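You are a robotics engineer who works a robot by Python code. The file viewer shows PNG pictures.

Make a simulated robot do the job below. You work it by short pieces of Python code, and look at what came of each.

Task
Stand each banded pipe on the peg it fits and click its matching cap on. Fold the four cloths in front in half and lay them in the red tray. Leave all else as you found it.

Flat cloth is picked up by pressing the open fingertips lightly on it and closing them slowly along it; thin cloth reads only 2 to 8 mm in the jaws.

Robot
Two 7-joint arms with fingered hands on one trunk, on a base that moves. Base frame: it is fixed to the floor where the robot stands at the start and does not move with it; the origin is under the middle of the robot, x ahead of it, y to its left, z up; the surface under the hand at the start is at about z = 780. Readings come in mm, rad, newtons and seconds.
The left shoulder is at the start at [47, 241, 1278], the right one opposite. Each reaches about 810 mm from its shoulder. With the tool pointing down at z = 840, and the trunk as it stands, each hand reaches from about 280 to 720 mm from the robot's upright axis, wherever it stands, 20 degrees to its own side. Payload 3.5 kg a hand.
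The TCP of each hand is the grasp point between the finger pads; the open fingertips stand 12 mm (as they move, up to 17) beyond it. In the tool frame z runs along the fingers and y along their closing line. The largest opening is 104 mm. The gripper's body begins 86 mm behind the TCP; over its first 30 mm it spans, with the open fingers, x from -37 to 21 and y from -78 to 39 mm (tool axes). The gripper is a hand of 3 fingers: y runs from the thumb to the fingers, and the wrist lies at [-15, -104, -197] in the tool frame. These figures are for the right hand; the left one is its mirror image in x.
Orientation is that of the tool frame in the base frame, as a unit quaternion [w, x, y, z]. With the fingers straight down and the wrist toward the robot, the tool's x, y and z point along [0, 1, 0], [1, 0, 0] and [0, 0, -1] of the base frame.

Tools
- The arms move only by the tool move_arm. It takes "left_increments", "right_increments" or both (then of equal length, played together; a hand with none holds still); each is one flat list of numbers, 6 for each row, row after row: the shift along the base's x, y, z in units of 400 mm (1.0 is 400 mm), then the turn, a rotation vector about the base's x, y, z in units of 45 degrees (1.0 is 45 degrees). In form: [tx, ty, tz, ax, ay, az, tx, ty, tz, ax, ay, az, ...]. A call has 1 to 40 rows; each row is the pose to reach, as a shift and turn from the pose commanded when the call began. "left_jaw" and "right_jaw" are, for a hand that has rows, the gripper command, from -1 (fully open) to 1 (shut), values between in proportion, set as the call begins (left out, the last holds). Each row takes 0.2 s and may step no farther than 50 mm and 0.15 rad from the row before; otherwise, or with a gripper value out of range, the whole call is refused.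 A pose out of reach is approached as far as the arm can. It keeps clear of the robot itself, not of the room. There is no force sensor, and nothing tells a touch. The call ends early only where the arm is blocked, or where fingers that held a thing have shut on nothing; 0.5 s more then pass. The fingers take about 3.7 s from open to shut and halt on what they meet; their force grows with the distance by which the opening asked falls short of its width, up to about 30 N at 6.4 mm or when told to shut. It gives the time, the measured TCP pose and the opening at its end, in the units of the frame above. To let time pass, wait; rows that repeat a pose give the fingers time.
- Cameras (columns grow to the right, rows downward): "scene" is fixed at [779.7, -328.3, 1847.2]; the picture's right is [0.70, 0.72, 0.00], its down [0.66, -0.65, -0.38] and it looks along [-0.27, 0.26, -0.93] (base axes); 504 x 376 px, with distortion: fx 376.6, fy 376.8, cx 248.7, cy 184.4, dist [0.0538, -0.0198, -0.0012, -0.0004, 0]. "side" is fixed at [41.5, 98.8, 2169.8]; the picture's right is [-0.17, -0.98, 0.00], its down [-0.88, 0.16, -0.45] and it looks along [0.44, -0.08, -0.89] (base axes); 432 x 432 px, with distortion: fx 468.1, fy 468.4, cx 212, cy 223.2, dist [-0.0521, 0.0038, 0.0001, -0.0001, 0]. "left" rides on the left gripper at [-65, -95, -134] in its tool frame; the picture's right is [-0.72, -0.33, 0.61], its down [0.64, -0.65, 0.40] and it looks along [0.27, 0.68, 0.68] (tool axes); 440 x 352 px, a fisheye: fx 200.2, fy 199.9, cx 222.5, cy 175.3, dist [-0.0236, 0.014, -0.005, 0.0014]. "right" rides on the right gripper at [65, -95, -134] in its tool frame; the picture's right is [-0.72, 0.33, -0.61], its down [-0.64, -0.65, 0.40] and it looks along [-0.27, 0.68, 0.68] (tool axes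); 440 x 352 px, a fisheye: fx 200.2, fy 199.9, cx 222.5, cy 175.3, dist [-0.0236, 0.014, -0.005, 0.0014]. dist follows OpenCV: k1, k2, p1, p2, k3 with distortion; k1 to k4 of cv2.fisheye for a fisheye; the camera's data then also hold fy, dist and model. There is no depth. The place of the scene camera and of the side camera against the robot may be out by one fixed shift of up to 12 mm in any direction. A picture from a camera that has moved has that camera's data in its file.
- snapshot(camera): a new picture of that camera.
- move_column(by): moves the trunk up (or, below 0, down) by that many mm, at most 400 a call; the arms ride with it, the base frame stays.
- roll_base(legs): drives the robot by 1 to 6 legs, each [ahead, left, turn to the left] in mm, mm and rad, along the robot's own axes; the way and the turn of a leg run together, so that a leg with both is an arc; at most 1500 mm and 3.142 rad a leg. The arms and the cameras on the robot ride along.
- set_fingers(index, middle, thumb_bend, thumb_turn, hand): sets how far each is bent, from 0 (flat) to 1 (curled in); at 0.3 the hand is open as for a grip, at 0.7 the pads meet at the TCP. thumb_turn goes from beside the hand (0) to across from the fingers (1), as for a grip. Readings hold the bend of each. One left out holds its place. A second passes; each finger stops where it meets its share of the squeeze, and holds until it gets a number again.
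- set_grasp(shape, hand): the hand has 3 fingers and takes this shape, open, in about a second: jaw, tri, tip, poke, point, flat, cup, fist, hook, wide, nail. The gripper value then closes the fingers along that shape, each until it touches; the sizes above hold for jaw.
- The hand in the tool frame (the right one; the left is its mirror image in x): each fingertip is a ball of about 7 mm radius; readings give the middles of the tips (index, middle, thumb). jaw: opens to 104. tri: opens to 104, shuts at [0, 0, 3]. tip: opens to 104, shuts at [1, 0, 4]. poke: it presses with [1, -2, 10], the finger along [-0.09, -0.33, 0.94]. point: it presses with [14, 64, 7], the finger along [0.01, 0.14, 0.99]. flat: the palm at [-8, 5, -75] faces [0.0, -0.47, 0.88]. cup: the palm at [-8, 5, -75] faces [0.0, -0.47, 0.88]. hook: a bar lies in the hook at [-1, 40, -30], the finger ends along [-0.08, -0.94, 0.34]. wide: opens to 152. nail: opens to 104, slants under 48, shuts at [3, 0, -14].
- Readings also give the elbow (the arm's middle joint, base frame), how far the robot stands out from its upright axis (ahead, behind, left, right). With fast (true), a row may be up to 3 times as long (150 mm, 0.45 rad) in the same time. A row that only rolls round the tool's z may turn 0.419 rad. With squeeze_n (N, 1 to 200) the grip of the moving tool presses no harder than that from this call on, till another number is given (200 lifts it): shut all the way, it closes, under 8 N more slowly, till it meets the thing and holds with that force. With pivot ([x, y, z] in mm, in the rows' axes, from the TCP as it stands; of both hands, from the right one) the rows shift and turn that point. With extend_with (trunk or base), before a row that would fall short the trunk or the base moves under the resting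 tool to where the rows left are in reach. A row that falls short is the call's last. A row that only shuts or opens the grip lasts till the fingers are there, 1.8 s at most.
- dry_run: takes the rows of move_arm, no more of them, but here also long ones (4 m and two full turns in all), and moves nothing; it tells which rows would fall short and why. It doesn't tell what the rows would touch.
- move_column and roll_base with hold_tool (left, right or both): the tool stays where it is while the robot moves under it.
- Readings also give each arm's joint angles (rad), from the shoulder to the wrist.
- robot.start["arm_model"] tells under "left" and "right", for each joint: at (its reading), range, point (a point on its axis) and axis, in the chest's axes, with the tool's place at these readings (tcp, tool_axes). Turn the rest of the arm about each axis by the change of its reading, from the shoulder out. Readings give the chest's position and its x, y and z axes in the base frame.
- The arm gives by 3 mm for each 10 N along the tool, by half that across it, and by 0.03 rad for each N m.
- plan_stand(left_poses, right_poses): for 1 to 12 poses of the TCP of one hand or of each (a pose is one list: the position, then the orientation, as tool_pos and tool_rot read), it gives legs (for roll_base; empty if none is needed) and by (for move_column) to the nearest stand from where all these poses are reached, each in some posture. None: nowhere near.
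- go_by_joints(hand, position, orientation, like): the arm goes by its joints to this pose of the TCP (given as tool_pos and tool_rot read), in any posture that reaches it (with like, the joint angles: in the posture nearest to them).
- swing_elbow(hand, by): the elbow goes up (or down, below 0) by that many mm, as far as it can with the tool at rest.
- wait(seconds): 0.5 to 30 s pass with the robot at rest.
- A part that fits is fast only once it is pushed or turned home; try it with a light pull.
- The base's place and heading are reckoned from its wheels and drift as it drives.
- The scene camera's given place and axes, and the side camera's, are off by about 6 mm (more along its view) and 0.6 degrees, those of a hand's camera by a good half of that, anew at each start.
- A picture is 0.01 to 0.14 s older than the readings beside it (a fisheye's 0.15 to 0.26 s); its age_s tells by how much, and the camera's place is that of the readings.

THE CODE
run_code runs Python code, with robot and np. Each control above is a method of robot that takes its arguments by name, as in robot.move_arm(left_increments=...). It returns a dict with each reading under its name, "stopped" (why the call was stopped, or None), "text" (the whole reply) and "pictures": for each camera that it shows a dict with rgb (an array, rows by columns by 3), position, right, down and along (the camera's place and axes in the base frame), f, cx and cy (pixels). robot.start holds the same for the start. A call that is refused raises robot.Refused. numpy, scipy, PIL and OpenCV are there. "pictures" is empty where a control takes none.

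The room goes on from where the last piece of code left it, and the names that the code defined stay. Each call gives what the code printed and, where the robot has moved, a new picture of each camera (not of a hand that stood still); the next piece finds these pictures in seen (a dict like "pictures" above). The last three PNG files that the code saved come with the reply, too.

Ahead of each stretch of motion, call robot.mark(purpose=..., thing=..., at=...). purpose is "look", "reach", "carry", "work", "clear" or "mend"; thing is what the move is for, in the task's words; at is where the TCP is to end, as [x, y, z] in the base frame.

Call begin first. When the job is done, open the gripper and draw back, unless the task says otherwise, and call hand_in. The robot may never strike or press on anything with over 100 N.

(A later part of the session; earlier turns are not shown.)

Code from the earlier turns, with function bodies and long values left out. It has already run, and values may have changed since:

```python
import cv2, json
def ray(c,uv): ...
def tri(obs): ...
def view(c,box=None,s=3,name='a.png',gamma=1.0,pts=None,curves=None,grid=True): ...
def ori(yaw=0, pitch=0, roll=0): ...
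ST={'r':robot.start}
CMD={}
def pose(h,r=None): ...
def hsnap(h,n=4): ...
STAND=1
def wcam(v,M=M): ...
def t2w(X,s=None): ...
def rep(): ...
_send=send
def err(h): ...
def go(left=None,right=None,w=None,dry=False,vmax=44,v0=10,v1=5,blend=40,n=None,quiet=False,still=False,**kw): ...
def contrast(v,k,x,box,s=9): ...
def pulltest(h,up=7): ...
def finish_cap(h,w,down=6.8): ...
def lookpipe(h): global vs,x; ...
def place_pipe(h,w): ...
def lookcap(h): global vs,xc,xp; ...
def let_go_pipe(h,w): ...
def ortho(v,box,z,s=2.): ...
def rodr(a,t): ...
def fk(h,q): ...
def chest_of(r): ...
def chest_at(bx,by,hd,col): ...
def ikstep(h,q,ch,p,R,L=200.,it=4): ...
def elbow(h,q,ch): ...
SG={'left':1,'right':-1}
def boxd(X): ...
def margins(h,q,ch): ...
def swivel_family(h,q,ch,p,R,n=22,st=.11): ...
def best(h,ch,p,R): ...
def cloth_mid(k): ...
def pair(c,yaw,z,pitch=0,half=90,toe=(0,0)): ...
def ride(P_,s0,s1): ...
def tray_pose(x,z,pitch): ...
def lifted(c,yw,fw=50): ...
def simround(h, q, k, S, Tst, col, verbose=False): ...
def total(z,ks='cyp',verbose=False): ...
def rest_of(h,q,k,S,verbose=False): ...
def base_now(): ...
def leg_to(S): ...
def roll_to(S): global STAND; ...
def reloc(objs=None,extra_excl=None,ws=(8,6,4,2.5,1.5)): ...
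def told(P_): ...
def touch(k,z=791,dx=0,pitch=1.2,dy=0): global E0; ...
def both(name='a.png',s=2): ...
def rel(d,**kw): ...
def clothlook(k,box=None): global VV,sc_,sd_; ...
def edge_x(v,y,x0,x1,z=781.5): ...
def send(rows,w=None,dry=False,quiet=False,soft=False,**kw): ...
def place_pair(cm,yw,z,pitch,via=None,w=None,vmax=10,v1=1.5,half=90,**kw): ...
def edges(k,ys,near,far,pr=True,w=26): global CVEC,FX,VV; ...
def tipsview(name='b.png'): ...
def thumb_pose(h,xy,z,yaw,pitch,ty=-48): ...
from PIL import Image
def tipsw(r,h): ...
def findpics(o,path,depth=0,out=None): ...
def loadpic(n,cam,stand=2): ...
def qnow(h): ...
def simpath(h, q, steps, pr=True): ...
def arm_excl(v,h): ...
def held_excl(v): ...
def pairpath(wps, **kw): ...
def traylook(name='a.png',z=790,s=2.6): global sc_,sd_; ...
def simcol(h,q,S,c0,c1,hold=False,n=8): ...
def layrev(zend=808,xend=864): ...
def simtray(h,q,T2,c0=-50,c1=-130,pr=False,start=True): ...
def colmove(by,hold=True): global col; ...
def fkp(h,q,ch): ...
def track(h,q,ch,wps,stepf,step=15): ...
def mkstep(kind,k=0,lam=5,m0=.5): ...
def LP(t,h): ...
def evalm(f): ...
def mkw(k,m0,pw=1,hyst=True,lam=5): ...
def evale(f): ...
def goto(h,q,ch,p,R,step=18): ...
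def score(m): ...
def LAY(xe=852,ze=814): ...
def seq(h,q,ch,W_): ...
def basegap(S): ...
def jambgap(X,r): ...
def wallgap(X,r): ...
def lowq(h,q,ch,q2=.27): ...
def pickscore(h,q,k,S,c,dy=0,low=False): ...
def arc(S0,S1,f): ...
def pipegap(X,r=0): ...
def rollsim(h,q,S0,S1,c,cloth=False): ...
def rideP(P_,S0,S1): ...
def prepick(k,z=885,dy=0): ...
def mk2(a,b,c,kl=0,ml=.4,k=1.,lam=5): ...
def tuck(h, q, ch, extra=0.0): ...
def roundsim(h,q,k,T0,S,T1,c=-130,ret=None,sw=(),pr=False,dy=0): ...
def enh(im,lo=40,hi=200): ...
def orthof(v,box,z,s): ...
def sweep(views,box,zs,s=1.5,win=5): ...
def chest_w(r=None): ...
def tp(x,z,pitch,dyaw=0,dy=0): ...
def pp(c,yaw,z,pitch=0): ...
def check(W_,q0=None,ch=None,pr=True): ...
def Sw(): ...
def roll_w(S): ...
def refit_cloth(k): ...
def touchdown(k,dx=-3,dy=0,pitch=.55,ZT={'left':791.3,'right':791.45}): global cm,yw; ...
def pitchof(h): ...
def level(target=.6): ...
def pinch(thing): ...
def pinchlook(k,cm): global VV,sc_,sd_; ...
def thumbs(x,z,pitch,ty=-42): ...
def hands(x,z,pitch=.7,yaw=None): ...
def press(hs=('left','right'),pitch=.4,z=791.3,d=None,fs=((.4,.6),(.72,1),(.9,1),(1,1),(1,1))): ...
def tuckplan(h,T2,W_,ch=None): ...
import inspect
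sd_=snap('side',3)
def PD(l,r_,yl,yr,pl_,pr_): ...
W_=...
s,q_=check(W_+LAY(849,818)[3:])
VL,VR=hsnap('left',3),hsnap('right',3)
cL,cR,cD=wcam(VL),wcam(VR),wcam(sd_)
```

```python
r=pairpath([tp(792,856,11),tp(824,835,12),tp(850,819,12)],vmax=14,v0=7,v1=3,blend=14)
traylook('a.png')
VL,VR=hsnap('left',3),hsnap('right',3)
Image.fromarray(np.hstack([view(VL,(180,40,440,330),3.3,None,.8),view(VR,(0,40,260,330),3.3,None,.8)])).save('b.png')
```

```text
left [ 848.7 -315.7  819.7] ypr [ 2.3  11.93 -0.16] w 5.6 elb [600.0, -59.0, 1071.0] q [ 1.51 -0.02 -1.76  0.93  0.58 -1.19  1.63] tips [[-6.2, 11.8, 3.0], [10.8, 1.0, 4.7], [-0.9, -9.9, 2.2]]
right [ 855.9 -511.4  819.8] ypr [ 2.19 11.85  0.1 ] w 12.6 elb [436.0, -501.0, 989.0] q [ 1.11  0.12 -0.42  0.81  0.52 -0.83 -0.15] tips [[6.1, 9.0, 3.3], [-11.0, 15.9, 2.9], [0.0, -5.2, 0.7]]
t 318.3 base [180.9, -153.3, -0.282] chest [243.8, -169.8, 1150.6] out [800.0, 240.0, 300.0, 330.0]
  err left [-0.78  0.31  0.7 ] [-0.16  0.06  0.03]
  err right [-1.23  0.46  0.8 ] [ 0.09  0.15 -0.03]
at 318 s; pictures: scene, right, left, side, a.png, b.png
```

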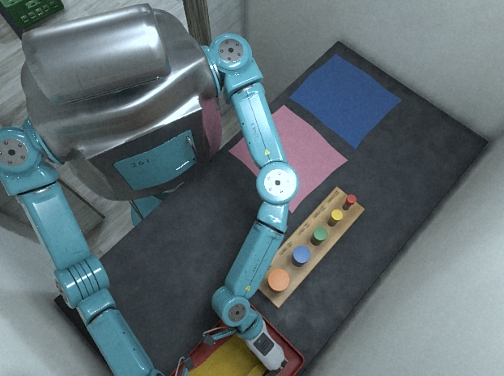

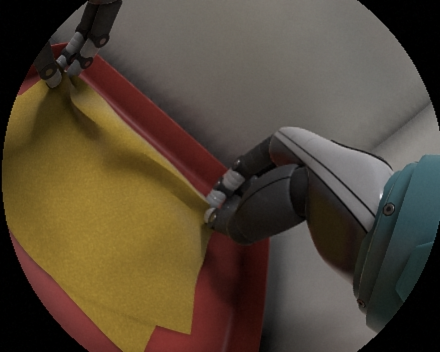

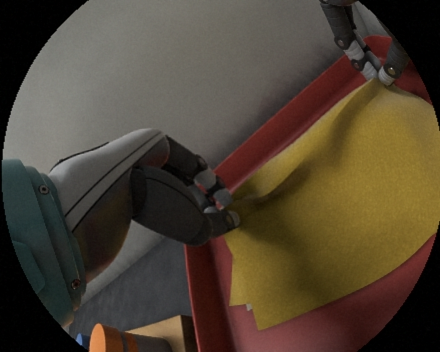

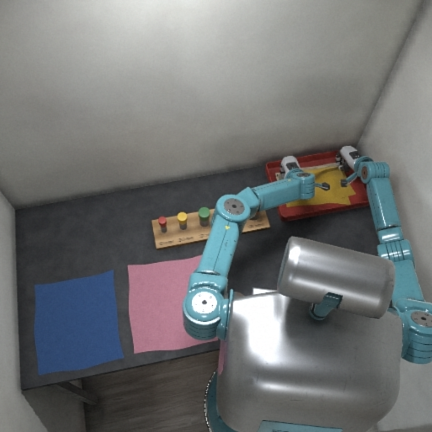

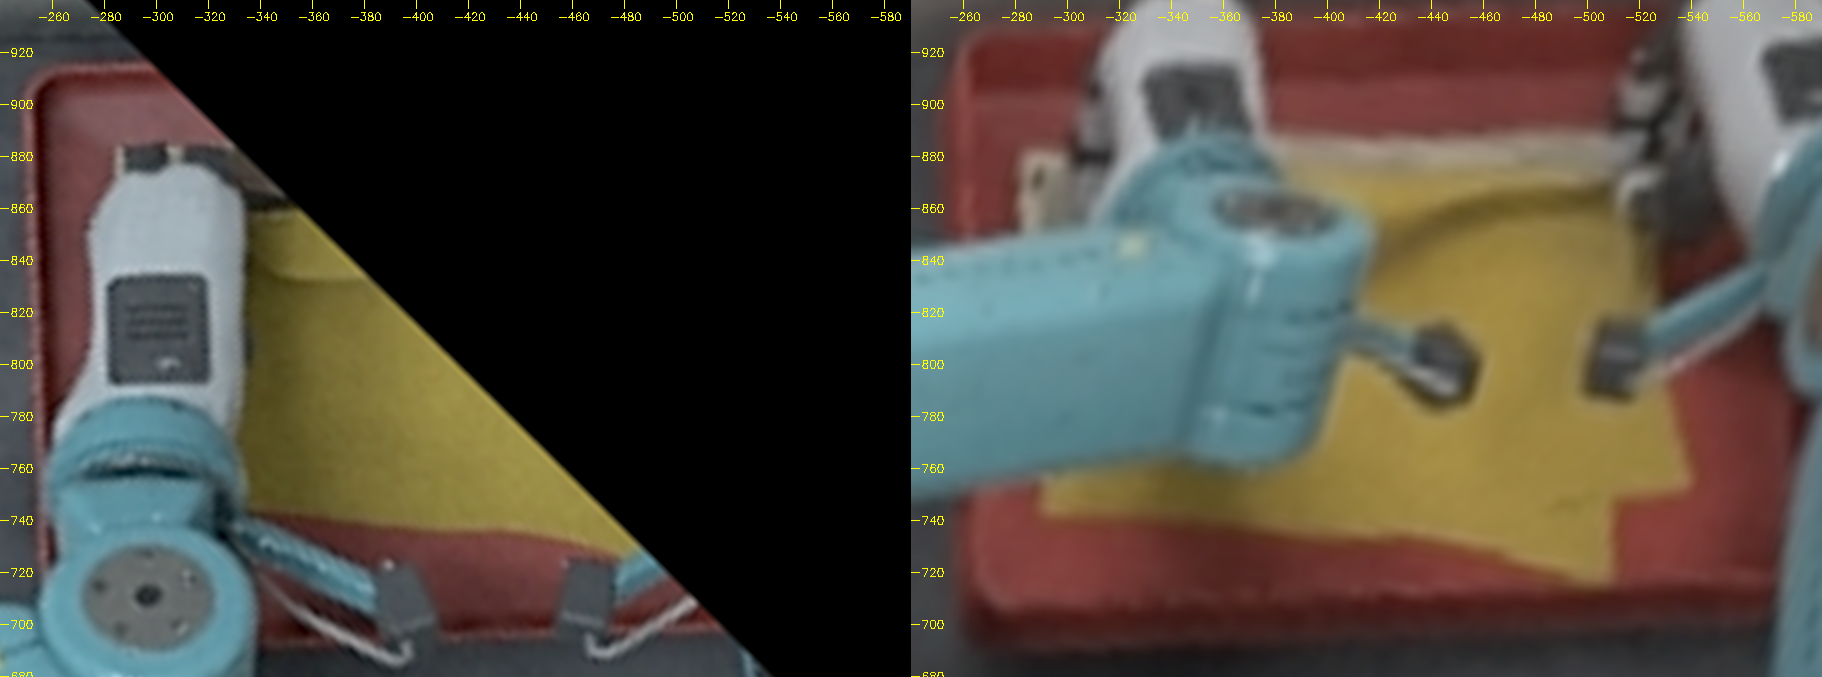

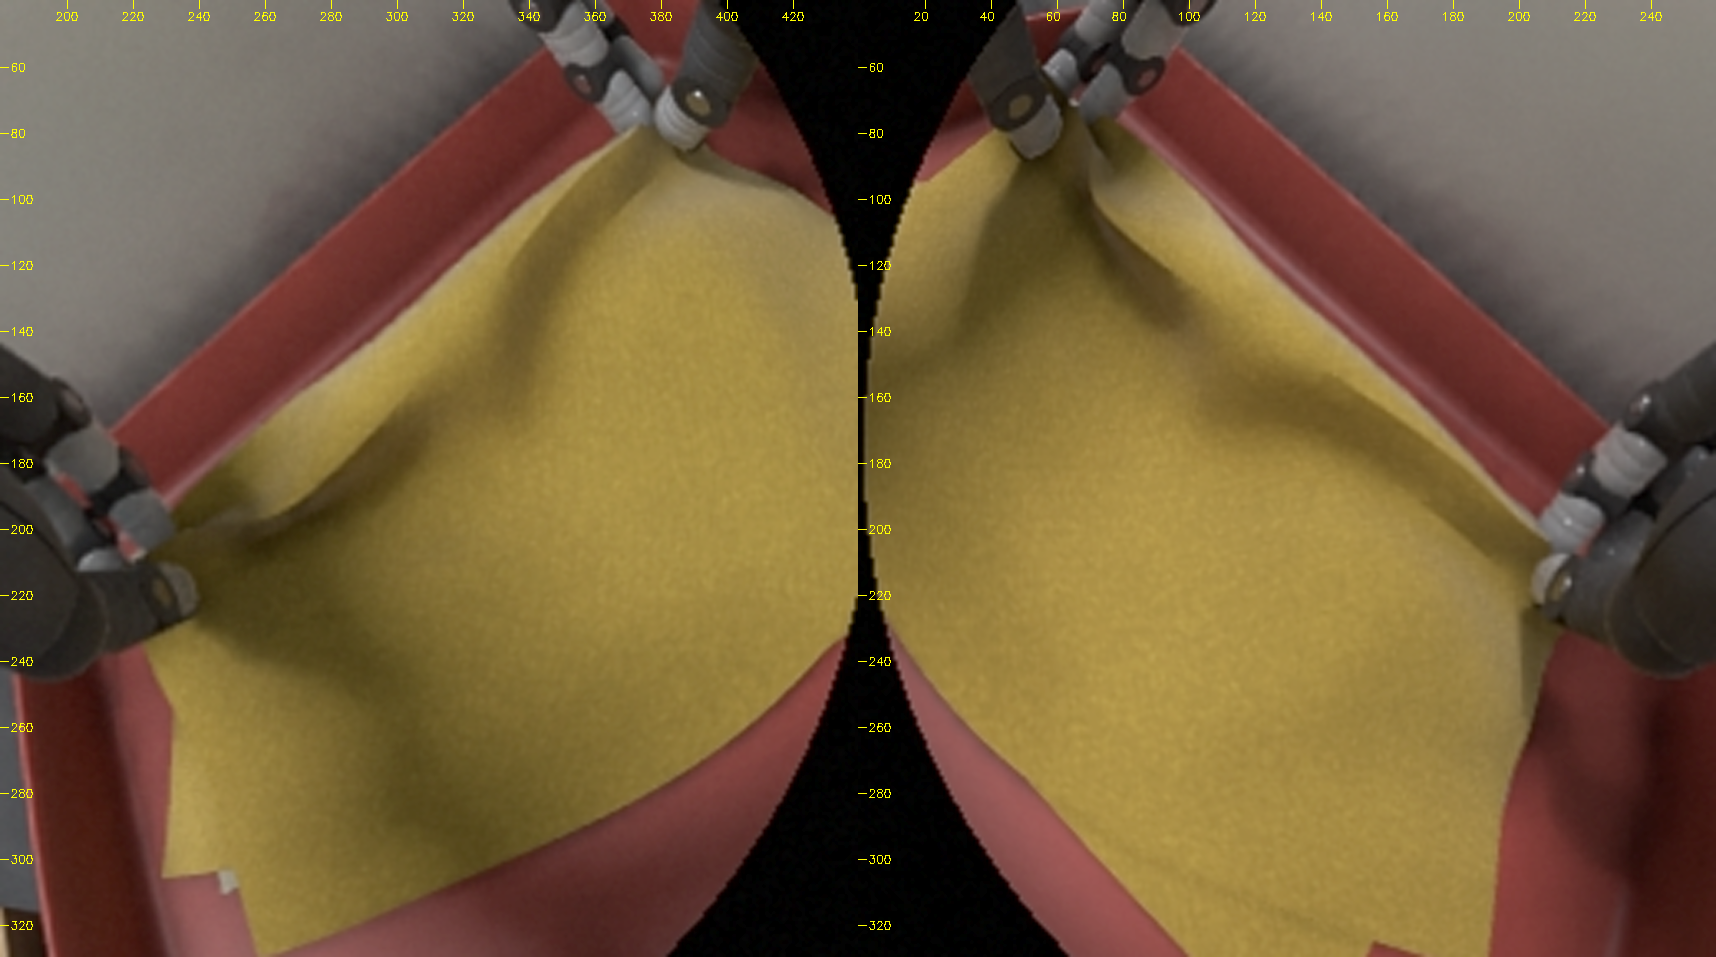

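```python
VL.update(cam='left',stand=STAND);VR.update(cam='right',stand=STAND)
cL,cR,cD=wcam(VL),wcam(VR),wcam(sd_)
Image.fromarray(np.hstack([view(VR,(80,230,260,352),6,None,.8),view(sd_,(310,150,380,215),11,None,.8)[:732][:715].repeat(1,0) if False else cv2.resize(view(sd_,(310,150,380,211),12,None,.8),None,fx=1,fy=1)])).save('a.png')
def onz(c,uv,z): d=ray(c,uv)[0];return (c['position']+d*(z-c['position'][2])/d[2]).round(1)
print('topR',[onz(cR,(191,334),z) for z in(788,792,796)])
print('topL',[onz(cL,(258,330),z) for z in(788,792)],'botL',[onz(cL,(229,305.5),z) for z in(788,792)])
ch=chest_w();q=qnow('right')
for p in((850,-512,846),(800,-524,840),(790,-526,805),(760,-506,800),(762,-506,850)):
    q,s,m=goto('right',q,ch,np.array(p,float),ori(2,12));print(p,round(s),{k:round(float(v),2) for k,v in m.items()})
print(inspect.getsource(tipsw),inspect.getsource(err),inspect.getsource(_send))
```

```text
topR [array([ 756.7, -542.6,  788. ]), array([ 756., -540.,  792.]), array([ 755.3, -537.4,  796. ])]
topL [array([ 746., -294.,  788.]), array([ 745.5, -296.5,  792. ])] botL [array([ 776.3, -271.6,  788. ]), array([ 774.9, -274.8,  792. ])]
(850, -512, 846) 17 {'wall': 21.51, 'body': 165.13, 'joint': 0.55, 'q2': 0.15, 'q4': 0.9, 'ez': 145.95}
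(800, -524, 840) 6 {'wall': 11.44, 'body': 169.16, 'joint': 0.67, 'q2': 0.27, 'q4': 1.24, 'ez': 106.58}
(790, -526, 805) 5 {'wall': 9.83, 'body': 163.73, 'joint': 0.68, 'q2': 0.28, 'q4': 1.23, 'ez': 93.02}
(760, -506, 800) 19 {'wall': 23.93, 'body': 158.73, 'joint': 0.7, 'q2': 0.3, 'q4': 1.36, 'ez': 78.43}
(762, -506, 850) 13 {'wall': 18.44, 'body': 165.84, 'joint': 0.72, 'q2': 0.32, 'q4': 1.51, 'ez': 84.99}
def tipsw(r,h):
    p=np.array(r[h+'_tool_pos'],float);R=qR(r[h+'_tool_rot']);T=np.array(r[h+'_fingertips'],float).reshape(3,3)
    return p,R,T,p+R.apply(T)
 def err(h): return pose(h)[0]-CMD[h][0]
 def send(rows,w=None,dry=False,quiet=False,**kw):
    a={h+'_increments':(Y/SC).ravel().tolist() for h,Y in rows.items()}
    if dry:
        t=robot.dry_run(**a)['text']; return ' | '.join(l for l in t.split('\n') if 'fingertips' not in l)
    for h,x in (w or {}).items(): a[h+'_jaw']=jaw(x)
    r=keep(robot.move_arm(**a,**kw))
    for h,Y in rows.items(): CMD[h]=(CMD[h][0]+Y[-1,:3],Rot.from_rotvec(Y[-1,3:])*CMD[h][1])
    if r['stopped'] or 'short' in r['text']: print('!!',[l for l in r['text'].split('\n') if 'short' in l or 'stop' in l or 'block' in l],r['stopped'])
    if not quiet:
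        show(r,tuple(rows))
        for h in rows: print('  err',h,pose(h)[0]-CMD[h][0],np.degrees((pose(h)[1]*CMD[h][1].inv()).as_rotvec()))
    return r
at 318 s; pictures: a.png
```

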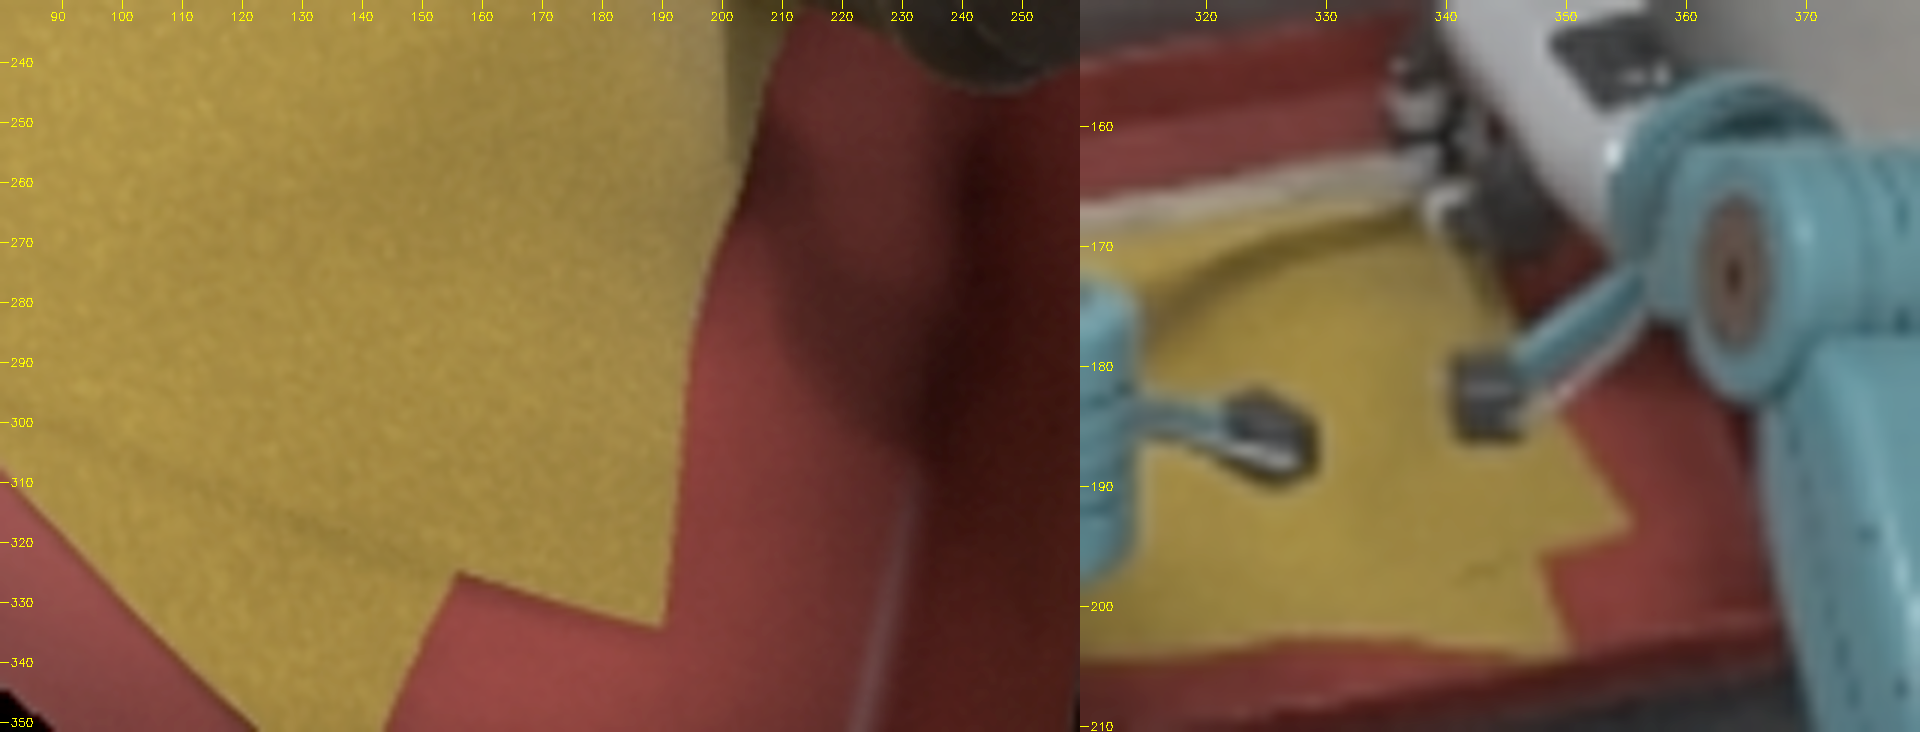

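```python
print('topR',tri([(cR,(190.5,334)),(cD,(355.4,193.5))]),'cross',tri([(cR,(156,325)),(cD,(347.6,195.7))]),'botR',onz(cD,(350.4,204),787))
for yaw in(-6,-12,-18):
    q=qnow('right');o=[]
    for p in((848,-512,846),(800,-524,840),(792,-526,805),(760,-508,800),(766,-505,850)):
        q,s,m=goto('right',q,ch,np.array(p,float),ori(yaw if p[0]<840 else yaw/3,12));o.append((round(m['wall']),round(s)))
    print(yaw,o,q.round(2))
print(margins('right',qnow('right'),ch))
```

```text
topR [ 756.67 -543.5   783.71] cross [ 752.31 -513.56  783.16] botR [ 717.1 -510.9  787. ]
-6 [(32, 27), (31, 26), (30, 25), (34, 29), (30, 25)] [ 0.81  0.28 -0.4   1.52  0.31 -1.17  0.23]
-12 [(37, 32), (39, 34), (41, 36), (42, 37), (37, 32)] [ 0.81  0.25 -0.42  1.54  0.2  -1.21  0.36]
-18 [(36, 31), (45, 40), (45, 40), (44, 39), (39, 34)] [ 0.82  0.25 -0.47  1.54  0.1  -1.25  0.5 ]
{'wall': np.float64(24.65142359516193), 'body': np.float64(159.64286510181716), 'joint': np.float64(0.5184300000000001), 'q2': np.float64(0.117), 'q4': np.float64(0.806), 'ez': np.float64(144.5974939942156)}
at 318 s; pictures: none, as the robot has not moved
```

```python
robot.mark(purpose='clear',thing='yellow cloth',at=[float(x) for x in CMD['right'][0]])
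r=send({'right':np.zeros((1,6))},{'right':32},soft=True)
TH=tipsw(r,'right')[2][2];print(TH)
def thumbpose(p,yaw,pitch,TH=TH):
    R=ori(yaw,pitch);return (np.array(p,float)-R.apply(TH),R)
Wp=[(np.array([850,-511,838.]),ori(1,12)),(np.array([836,-514,850.]),ori(-3,12)),thumbpose((782,-529,832),-10,14),thumbpose((769,-533,806),-12,14)]
q=qnow('right')
for p in Wp: q,s,m=goto('right',q,ch,*p);print(p[0].round(),round(m['wall']),round(s))
robot.mark(purpose='mend',thing='yellow cloth',at=[float(x) for x in told(Wp[-1])[0]])
r=go(right=[told(p) for p in Wp],vmax=20,v0=8,v1=3,blend=12,still=True)
print(t2w(tipsw(r,'right')[3]))
traylook('a.png')
VR=hsnap('right',3);VL=hsnap('left',3)
Image.fromarray(np.hstack([view(VL,(180,40,440,330),3.3,None,.8),view(VR,(0,40,260,330),3.3,None,.8)])).save('b.png')
```

```text
right [ 855.7 -511.7  819.7] ypr [ 2.19 11.85  0.1 ] w 31.0 elb [436.0, -501.0, 989.0] q [ 1.11  0.12 -0.42  0.81  0.52 -0.83 -0.15] tips [[6.0, 22.7, 4.0], [-10.7, 23.6, 3.6], [0.0, -22.7, 3.5]]
t 319.3 base [180.9, -153.3, -0.28] chest [243.7, -169.8, 1150.6] out [800.0, 240.0, 300.0, 330.0]
  err right [-1.43  0.16  0.7 ] [ 0.09  0.15 -0.03]
[  0.  -22.7   3.5]
[ 850. -511.  838.] 25 20
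[ 836. -514.  850.] 33 28
[ 803. -533.  841.] 34 29
[ 790. -537.  815.] 35 30
right [ 792.1 -541.1  815.7] ypr [-12.19  14.14  -0.04] w 31.1 elb [368.0, -523.0, 928.0] q [ 0.82  0.25 -0.4   1.33  0.21 -1.    0.29] tips [[6.0, 22.7, 4.0], [-10.7, 23.6, 3.6], [0.0, -22.7, 3.5]]
t 321.0 base [180.9, -153.3, -0.28] chest [243.7, -169.8, 1150.5] out [750.0, 240.0, 300.0, 370.0]
  err right [-1.   -0.15  0.81] [-0.07 -0.13 -0.23]
[[ 812.45 -536.56  817.36]
 [ 809.67 -553.04  817.98]
 [ 768.04 -533.08  806.76]]
at 321 s; pictures: scene, right, side, a.png, b.png
```

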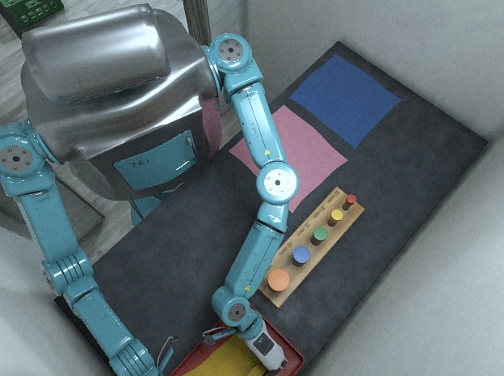

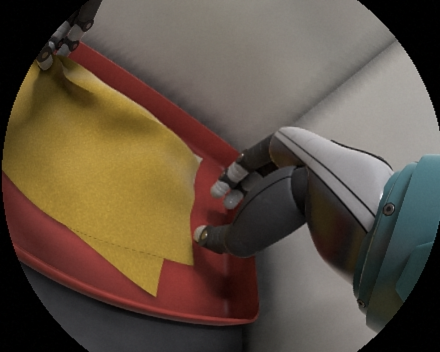

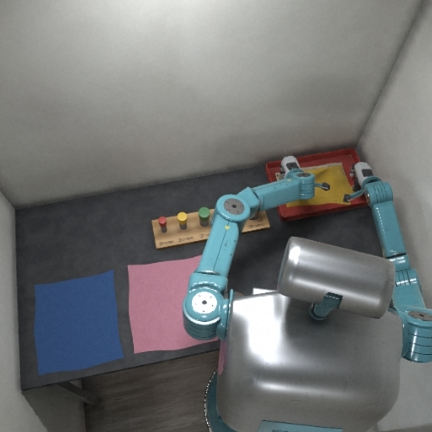

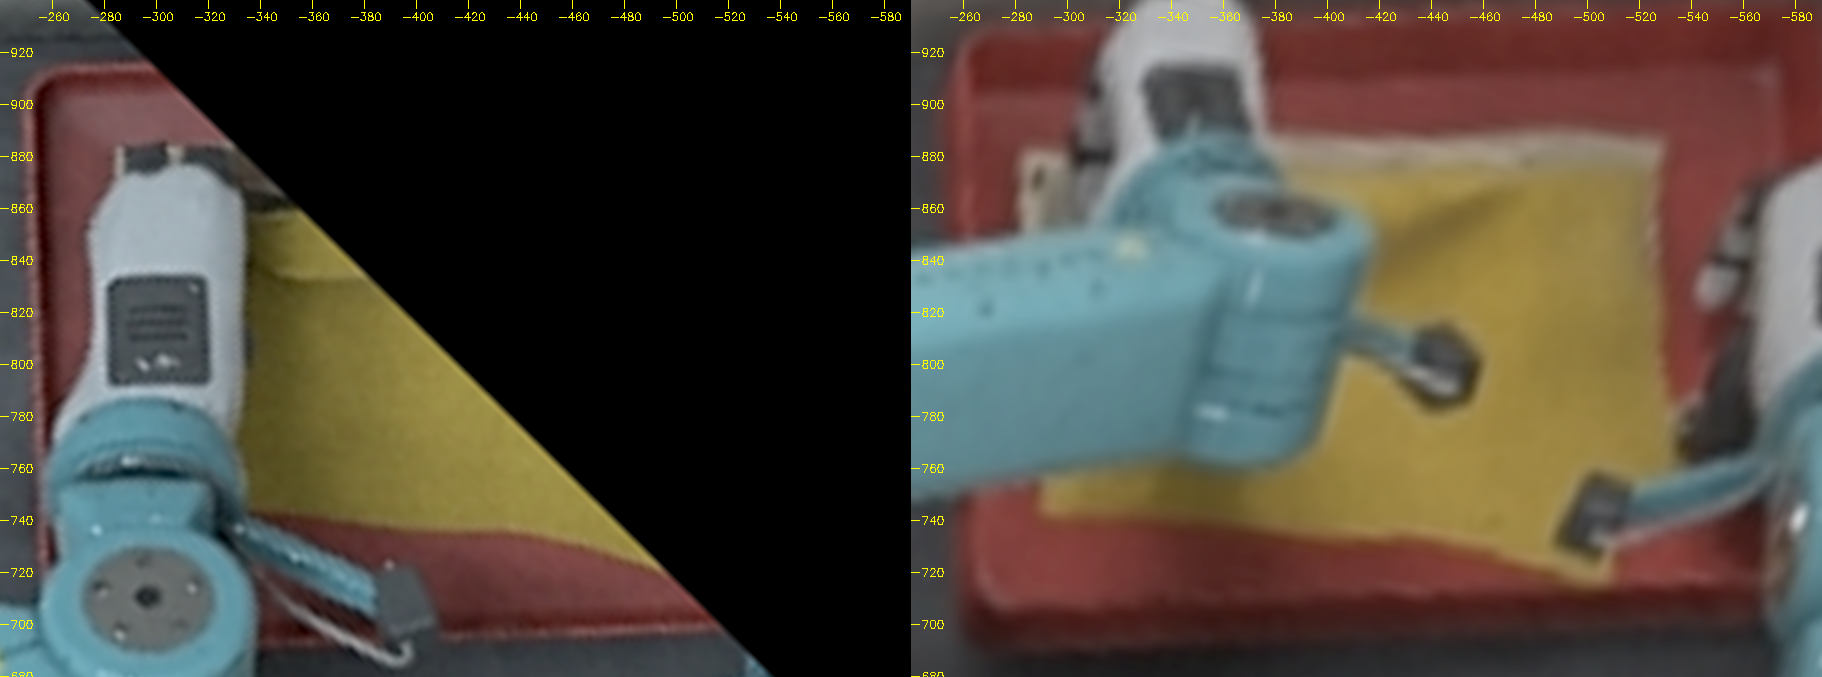

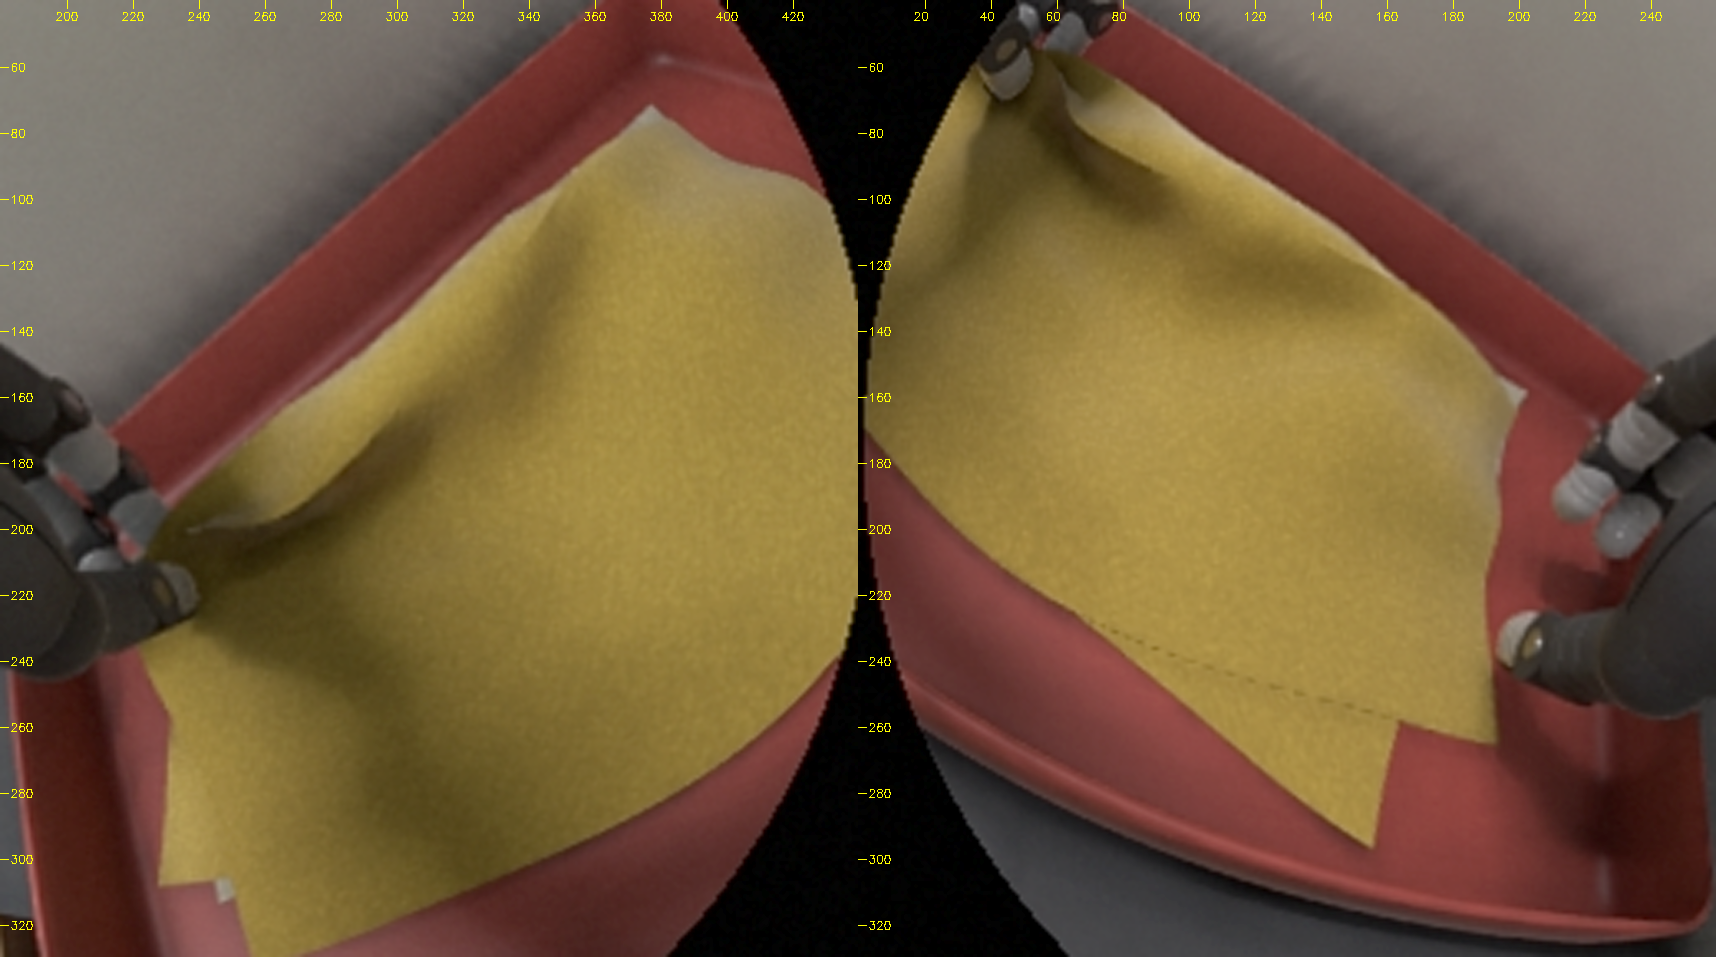

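```python
VR.update(cam='right',stand=STAND);cR0=cR;cR=wcam(VR)
print('topR',tri([(cR0,(190.5,334)),(cR,(193,265.5))]),[onz(cR,(193,265.5),z) for z in(784,787)])
print('cross',onz(cR,(163.5,258),786),'botR',onz(cR,(156,297),786),'edge',[onz(cR,uv,787) for uv in((191,240),(190,215),(194,198))])
print('wall foot',[onz(cR,uv,784) for uv in((226,300),(225,260))],'rim',[onz(cR,uv,816) for uv in((150,307),(200,317),(240,319))])
im=ortho(VR,(690,900,-590,-440),786,4.5);X=t2w(tipsw(r,'right')[3])[2]
cv2.circle(im,(int((-440-X[1])*4.5),int((900-X[0])*4.5)),31,(0,0,255),1);Image.fromarray(im).save('a.png')
```

```text
topR [ 760.97 -557.52  761.7 ] [array([ 749.9, -541.6,  784. ]), array([ 748.5, -539.6,  787. ])]
cross [ 745.6 -511.8  786. ] botR [ 712.3 -511.   786. ] edge [array([ 772.4, -534.7,  787. ]), array([ 798.8, -530. ,  787. ]), array([ 822.4, -531.7,  787. ])]
wall foot [array([ 725. , -581.1,  784. ]), array([ 767.8, -579.4,  784. ])] rim [array([ 698.8, -495.1,  816. ]), array([ 699.4, -529. ,  816. ]), array([ 701.4, -565.2,  816. ])]
at 321 s; pictures: a.png
```

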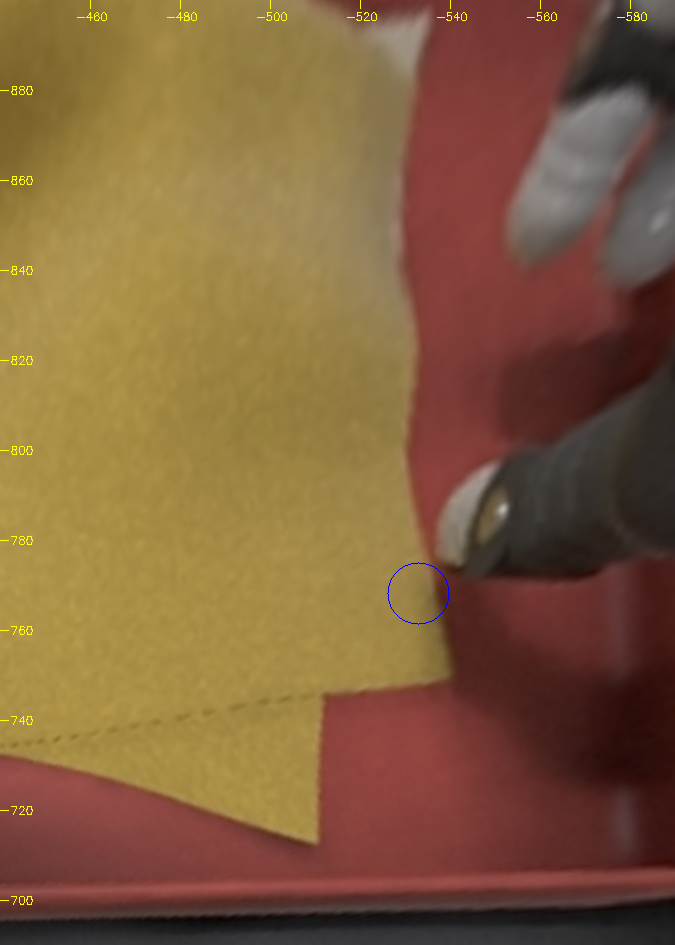

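```python
E0=err('right').copy();print(E0)
def thumb_now(): return t2w(tipsw(ST['r'],'right')[3])[2]
d=np.array([763,-526,795.5])-thumb_now()
rows=np.array([np.r_[d[:2]*g,d[2]*f,0,0,0] for f,g in((.35,.6),(.65,1),(.85,1),(1,1),(1,1))])
r=send({'right':rows});print(thumb_now(),'give',err('right')-E0)
VR=hsnap('right',3);Image.fromarray(view(VR,(100,160,270,330),6,None,.8)).save('a.png')
```

```text
[-1.   -0.15  0.81]
right [ 787.1 -533.7  804.3] ypr [-12.19  13.98  -0.06] w 31.1 elb [363.0, -519.0, 921.0] q [ 0.79  0.24 -0.4   1.35  0.19 -0.98  0.31] tips [[6.0, 22.7, 4.0], [-10.7, 23.6, 3.6], [0.0, -22.7, 3.5]]
t 322.1 base [180.9, -153.3, -0.282] chest [243.8, -169.8, 1150.6] out [740.0, 240.0, 300.0, 370.0]
  err right [-0.97  0.18  0.67] [-0.05  0.03 -0.24]
[ 763.02 -525.67  795.42] give [ 0.04  0.32 -0.14]
at 322 s; pictures: scene, right, side, a.png
```

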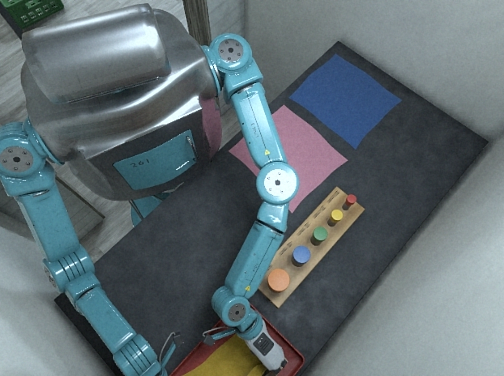

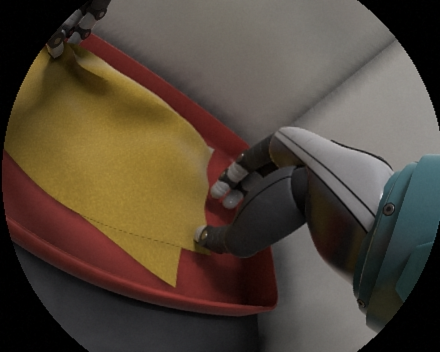

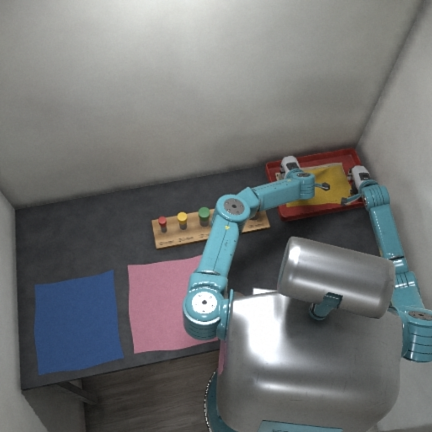

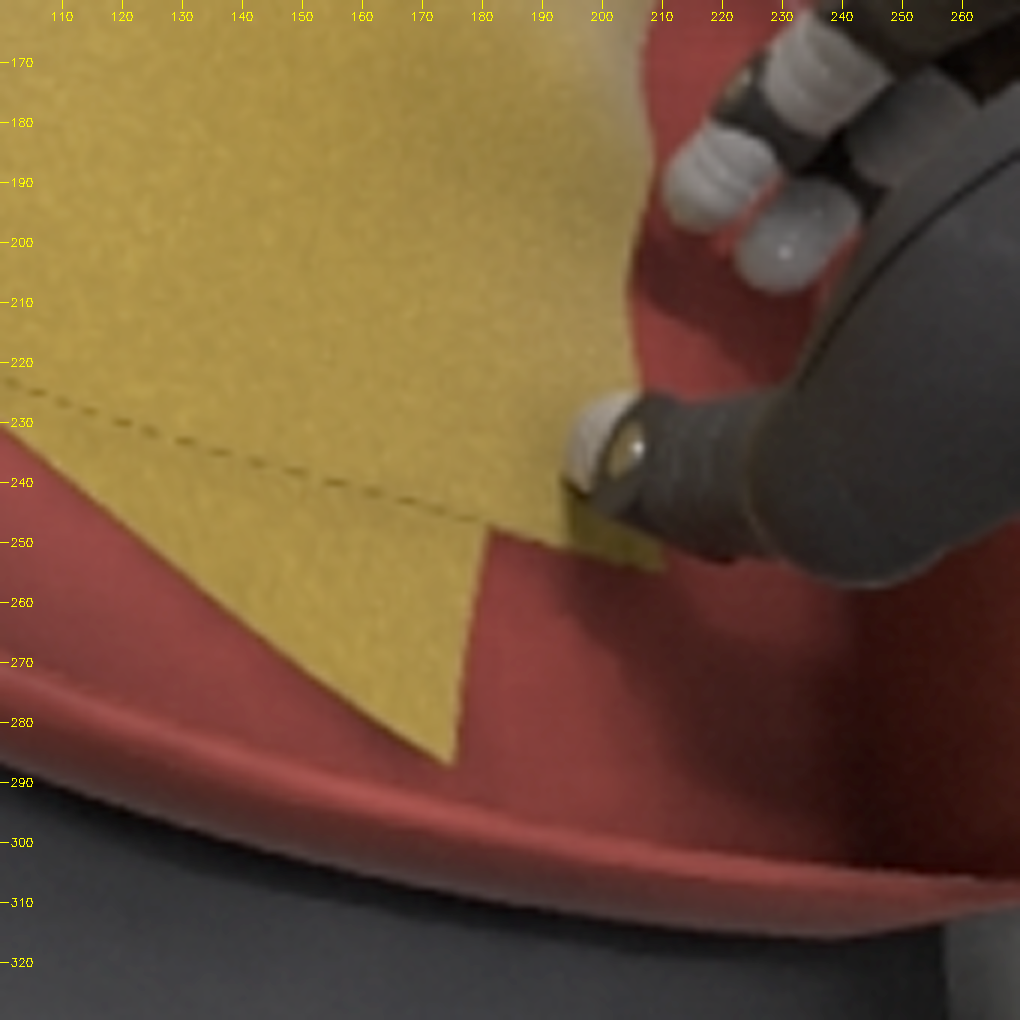

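```python
r=send({'right':np.array([[0,0,-1.8,0,0,0],[0,0,-2.8,0,0,0],[0,0,-2.8,0,0,0]])});print(thumb_now(),'give',err('right')-E0)
VR=hsnap('right',3);Image.fromarray(view(VR,(100,160,270,330),6,None,.8)).save('a.png')
```

```text
right [ 787.1 -533.5  802.6] ypr [-12.09  13.97  -0.07] w 32.6 elb [363.0, -519.0, 921.0] q [ 0.79  0.24 -0.4   1.34  0.19 -0.98  0.31] tips [[6.0, 22.7, 4.0], [-10.7, 23.6, 3.6], [0.0, -22.7, 3.5]]
t 322.9 base [180.9, -153.3, -0.282] chest [243.4, -169.6, 1150.6] out [740.0, 240.0, 300.0, 370.0]
  err right [-0.97  0.38  1.77] [-0.06  0.04 -0.15]
[ 763.01 -525.5   793.72] give [0.04 0.52 0.96]
at 323 s; pictures: scene, side, a.png
```

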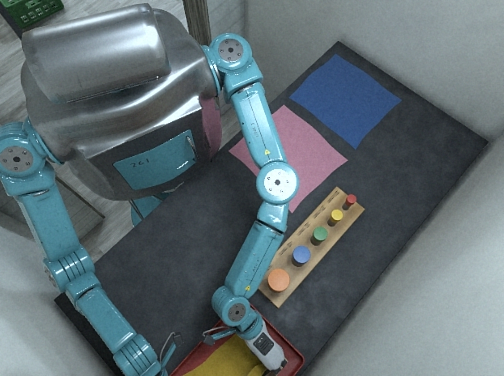

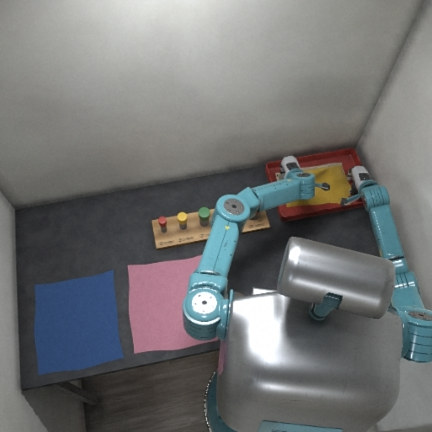

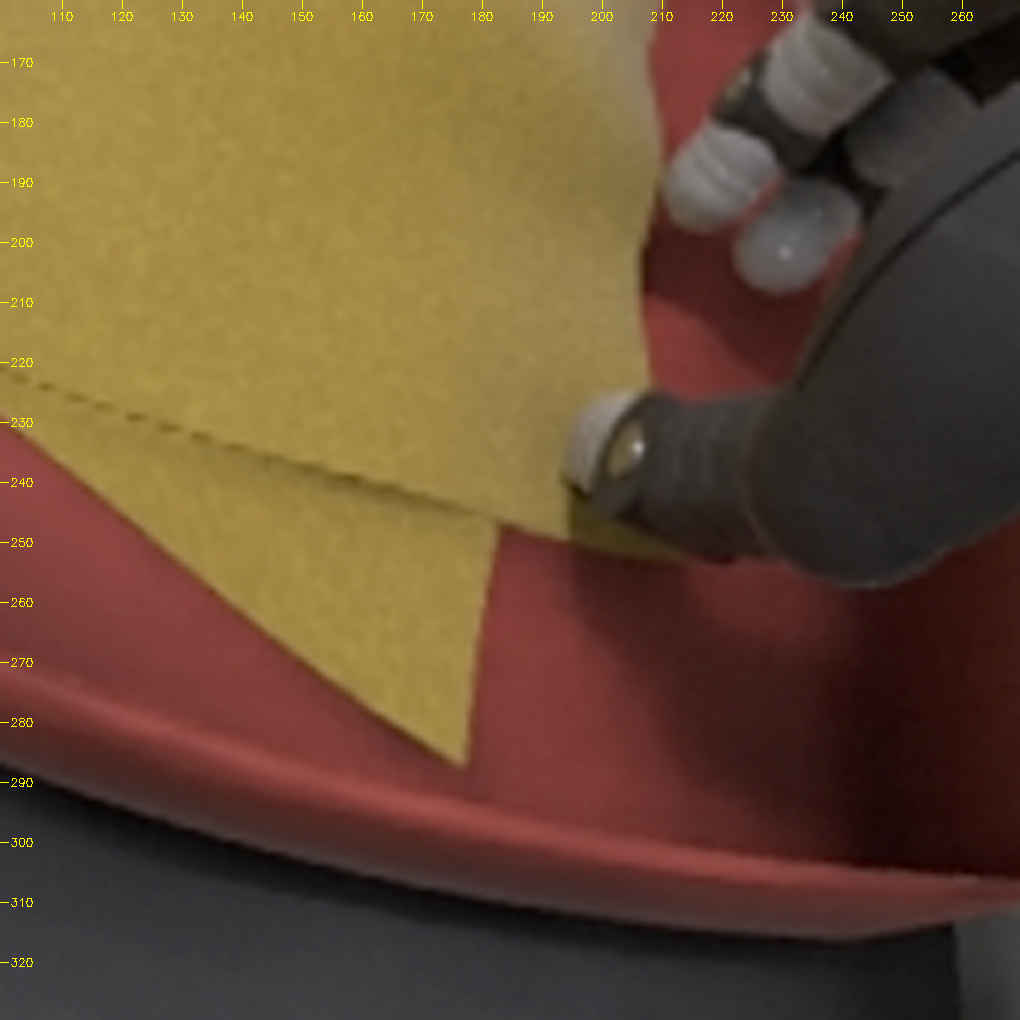

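```python
r=send({'right':np.array([[-2,.8,.35,0,0,0],[-6,2.4,.4,0,0,0],[-11,4.4,.4,0,0,0],[-15,6,.4,0,0,0]])});print(thumb_now(),'give',err('right')-E0)
VR=hsnap('right',3);VL=hsnap('left',3);VR.update(cam='right',stand=STAND);VL.update(cam='left',stand=STAND)
Image.fromarray(np.hstack([ortho(VL,(690,900,-420,-250),787,4),ortho(VR,(690,900,-590,-400),787,4)])).save('a.png')
```

```text
right [ 772.2 -527.2  802.6] ypr [-12.19  13.98  -0.06] w 32.6 elb [349.0, -520.0, 912.0] q [ 0.74  0.26 -0.4   1.43  0.18 -1.01  0.33] tips [[6.0, 22.7, 4.0], [-10.7, 23.6, 3.6], [0.0, -22.7, 3.5]]
t 324.1 base [180.9, -153.3, -0.282] chest [243.6, -169.6, 1150.6] out [720.0, 240.0, 300.0, 370.0]
  err right [-0.87  0.68  1.37] [-0.05  0.03 -0.24]
[ 748.12 -519.16  793.72] give [0.14 0.82 0.56]
at 324 s; pictures: scene, right, side, a.png
```

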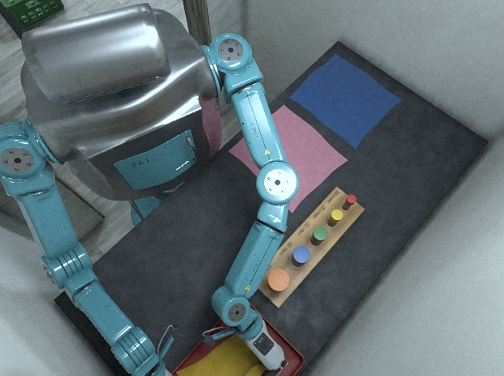

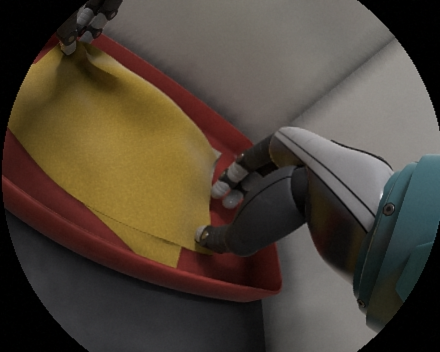

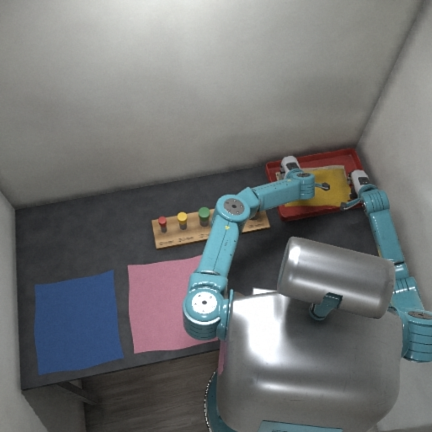

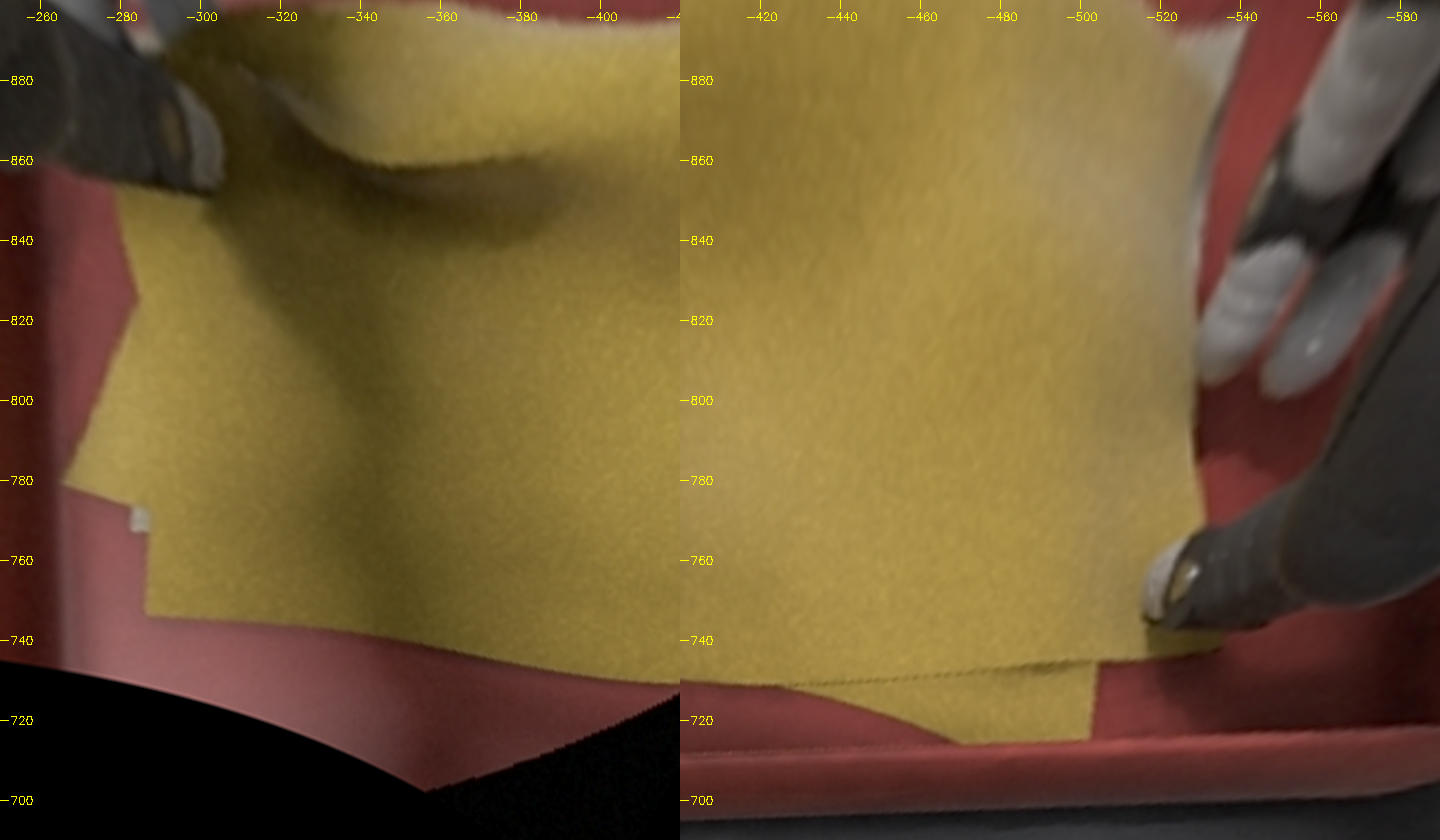

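```python
r=send({'right':np.array([[2,-.8,0,0,0,0],[7,-2.8,0,0,0,0],[14,-5.3,0,0,0,0],[21,-7.6,0,0,0,0],[26,-9,0,0,0,0],[28,-9.5,0,0,0,0]])});print(thumb_now(),'give',err('right')-E0)
def tview(name='a.png'):
    global VR,VL
    VR=hsnap('right',3);VL=hsnap('left',3);VR.update(cam='right',stand=STAND);VL.update(cam='left',stand=STAND)
    Image.fromarray(np.hstack([ortho(VL,(690,900,-420,-250),787,4),ortho(VR,(690,900,-590,-400),787,4)])).save(name)
tview();traylook('b.png')
```

```text
right [ 799.5 -537.   803.2] ypr [-12.27  13.72   0.  ] w 30.8 elb [375.0, -517.0, 929.0] q [ 0.84  0.22 -0.41  1.26  0.2  -0.95  0.29] tips [[6.0, 22.7, 4.0], [-10.7, 23.6, 3.6], [0.3, -24.2, 2.5]]
t 325.8 base [180.9, -153.3, -0.28] chest [243.4, -169.5, 1150.6] out [750.0, 240.0, 300.0, 360.0]
  err right [-1.57  0.38  1.97] [ 0.06  0.27 -0.3 ]
[ 773.79 -528.28  795.03] give [-0.56  0.52  1.16]
at 326 s; pictures: scene, right, side, a.png, b.png
```

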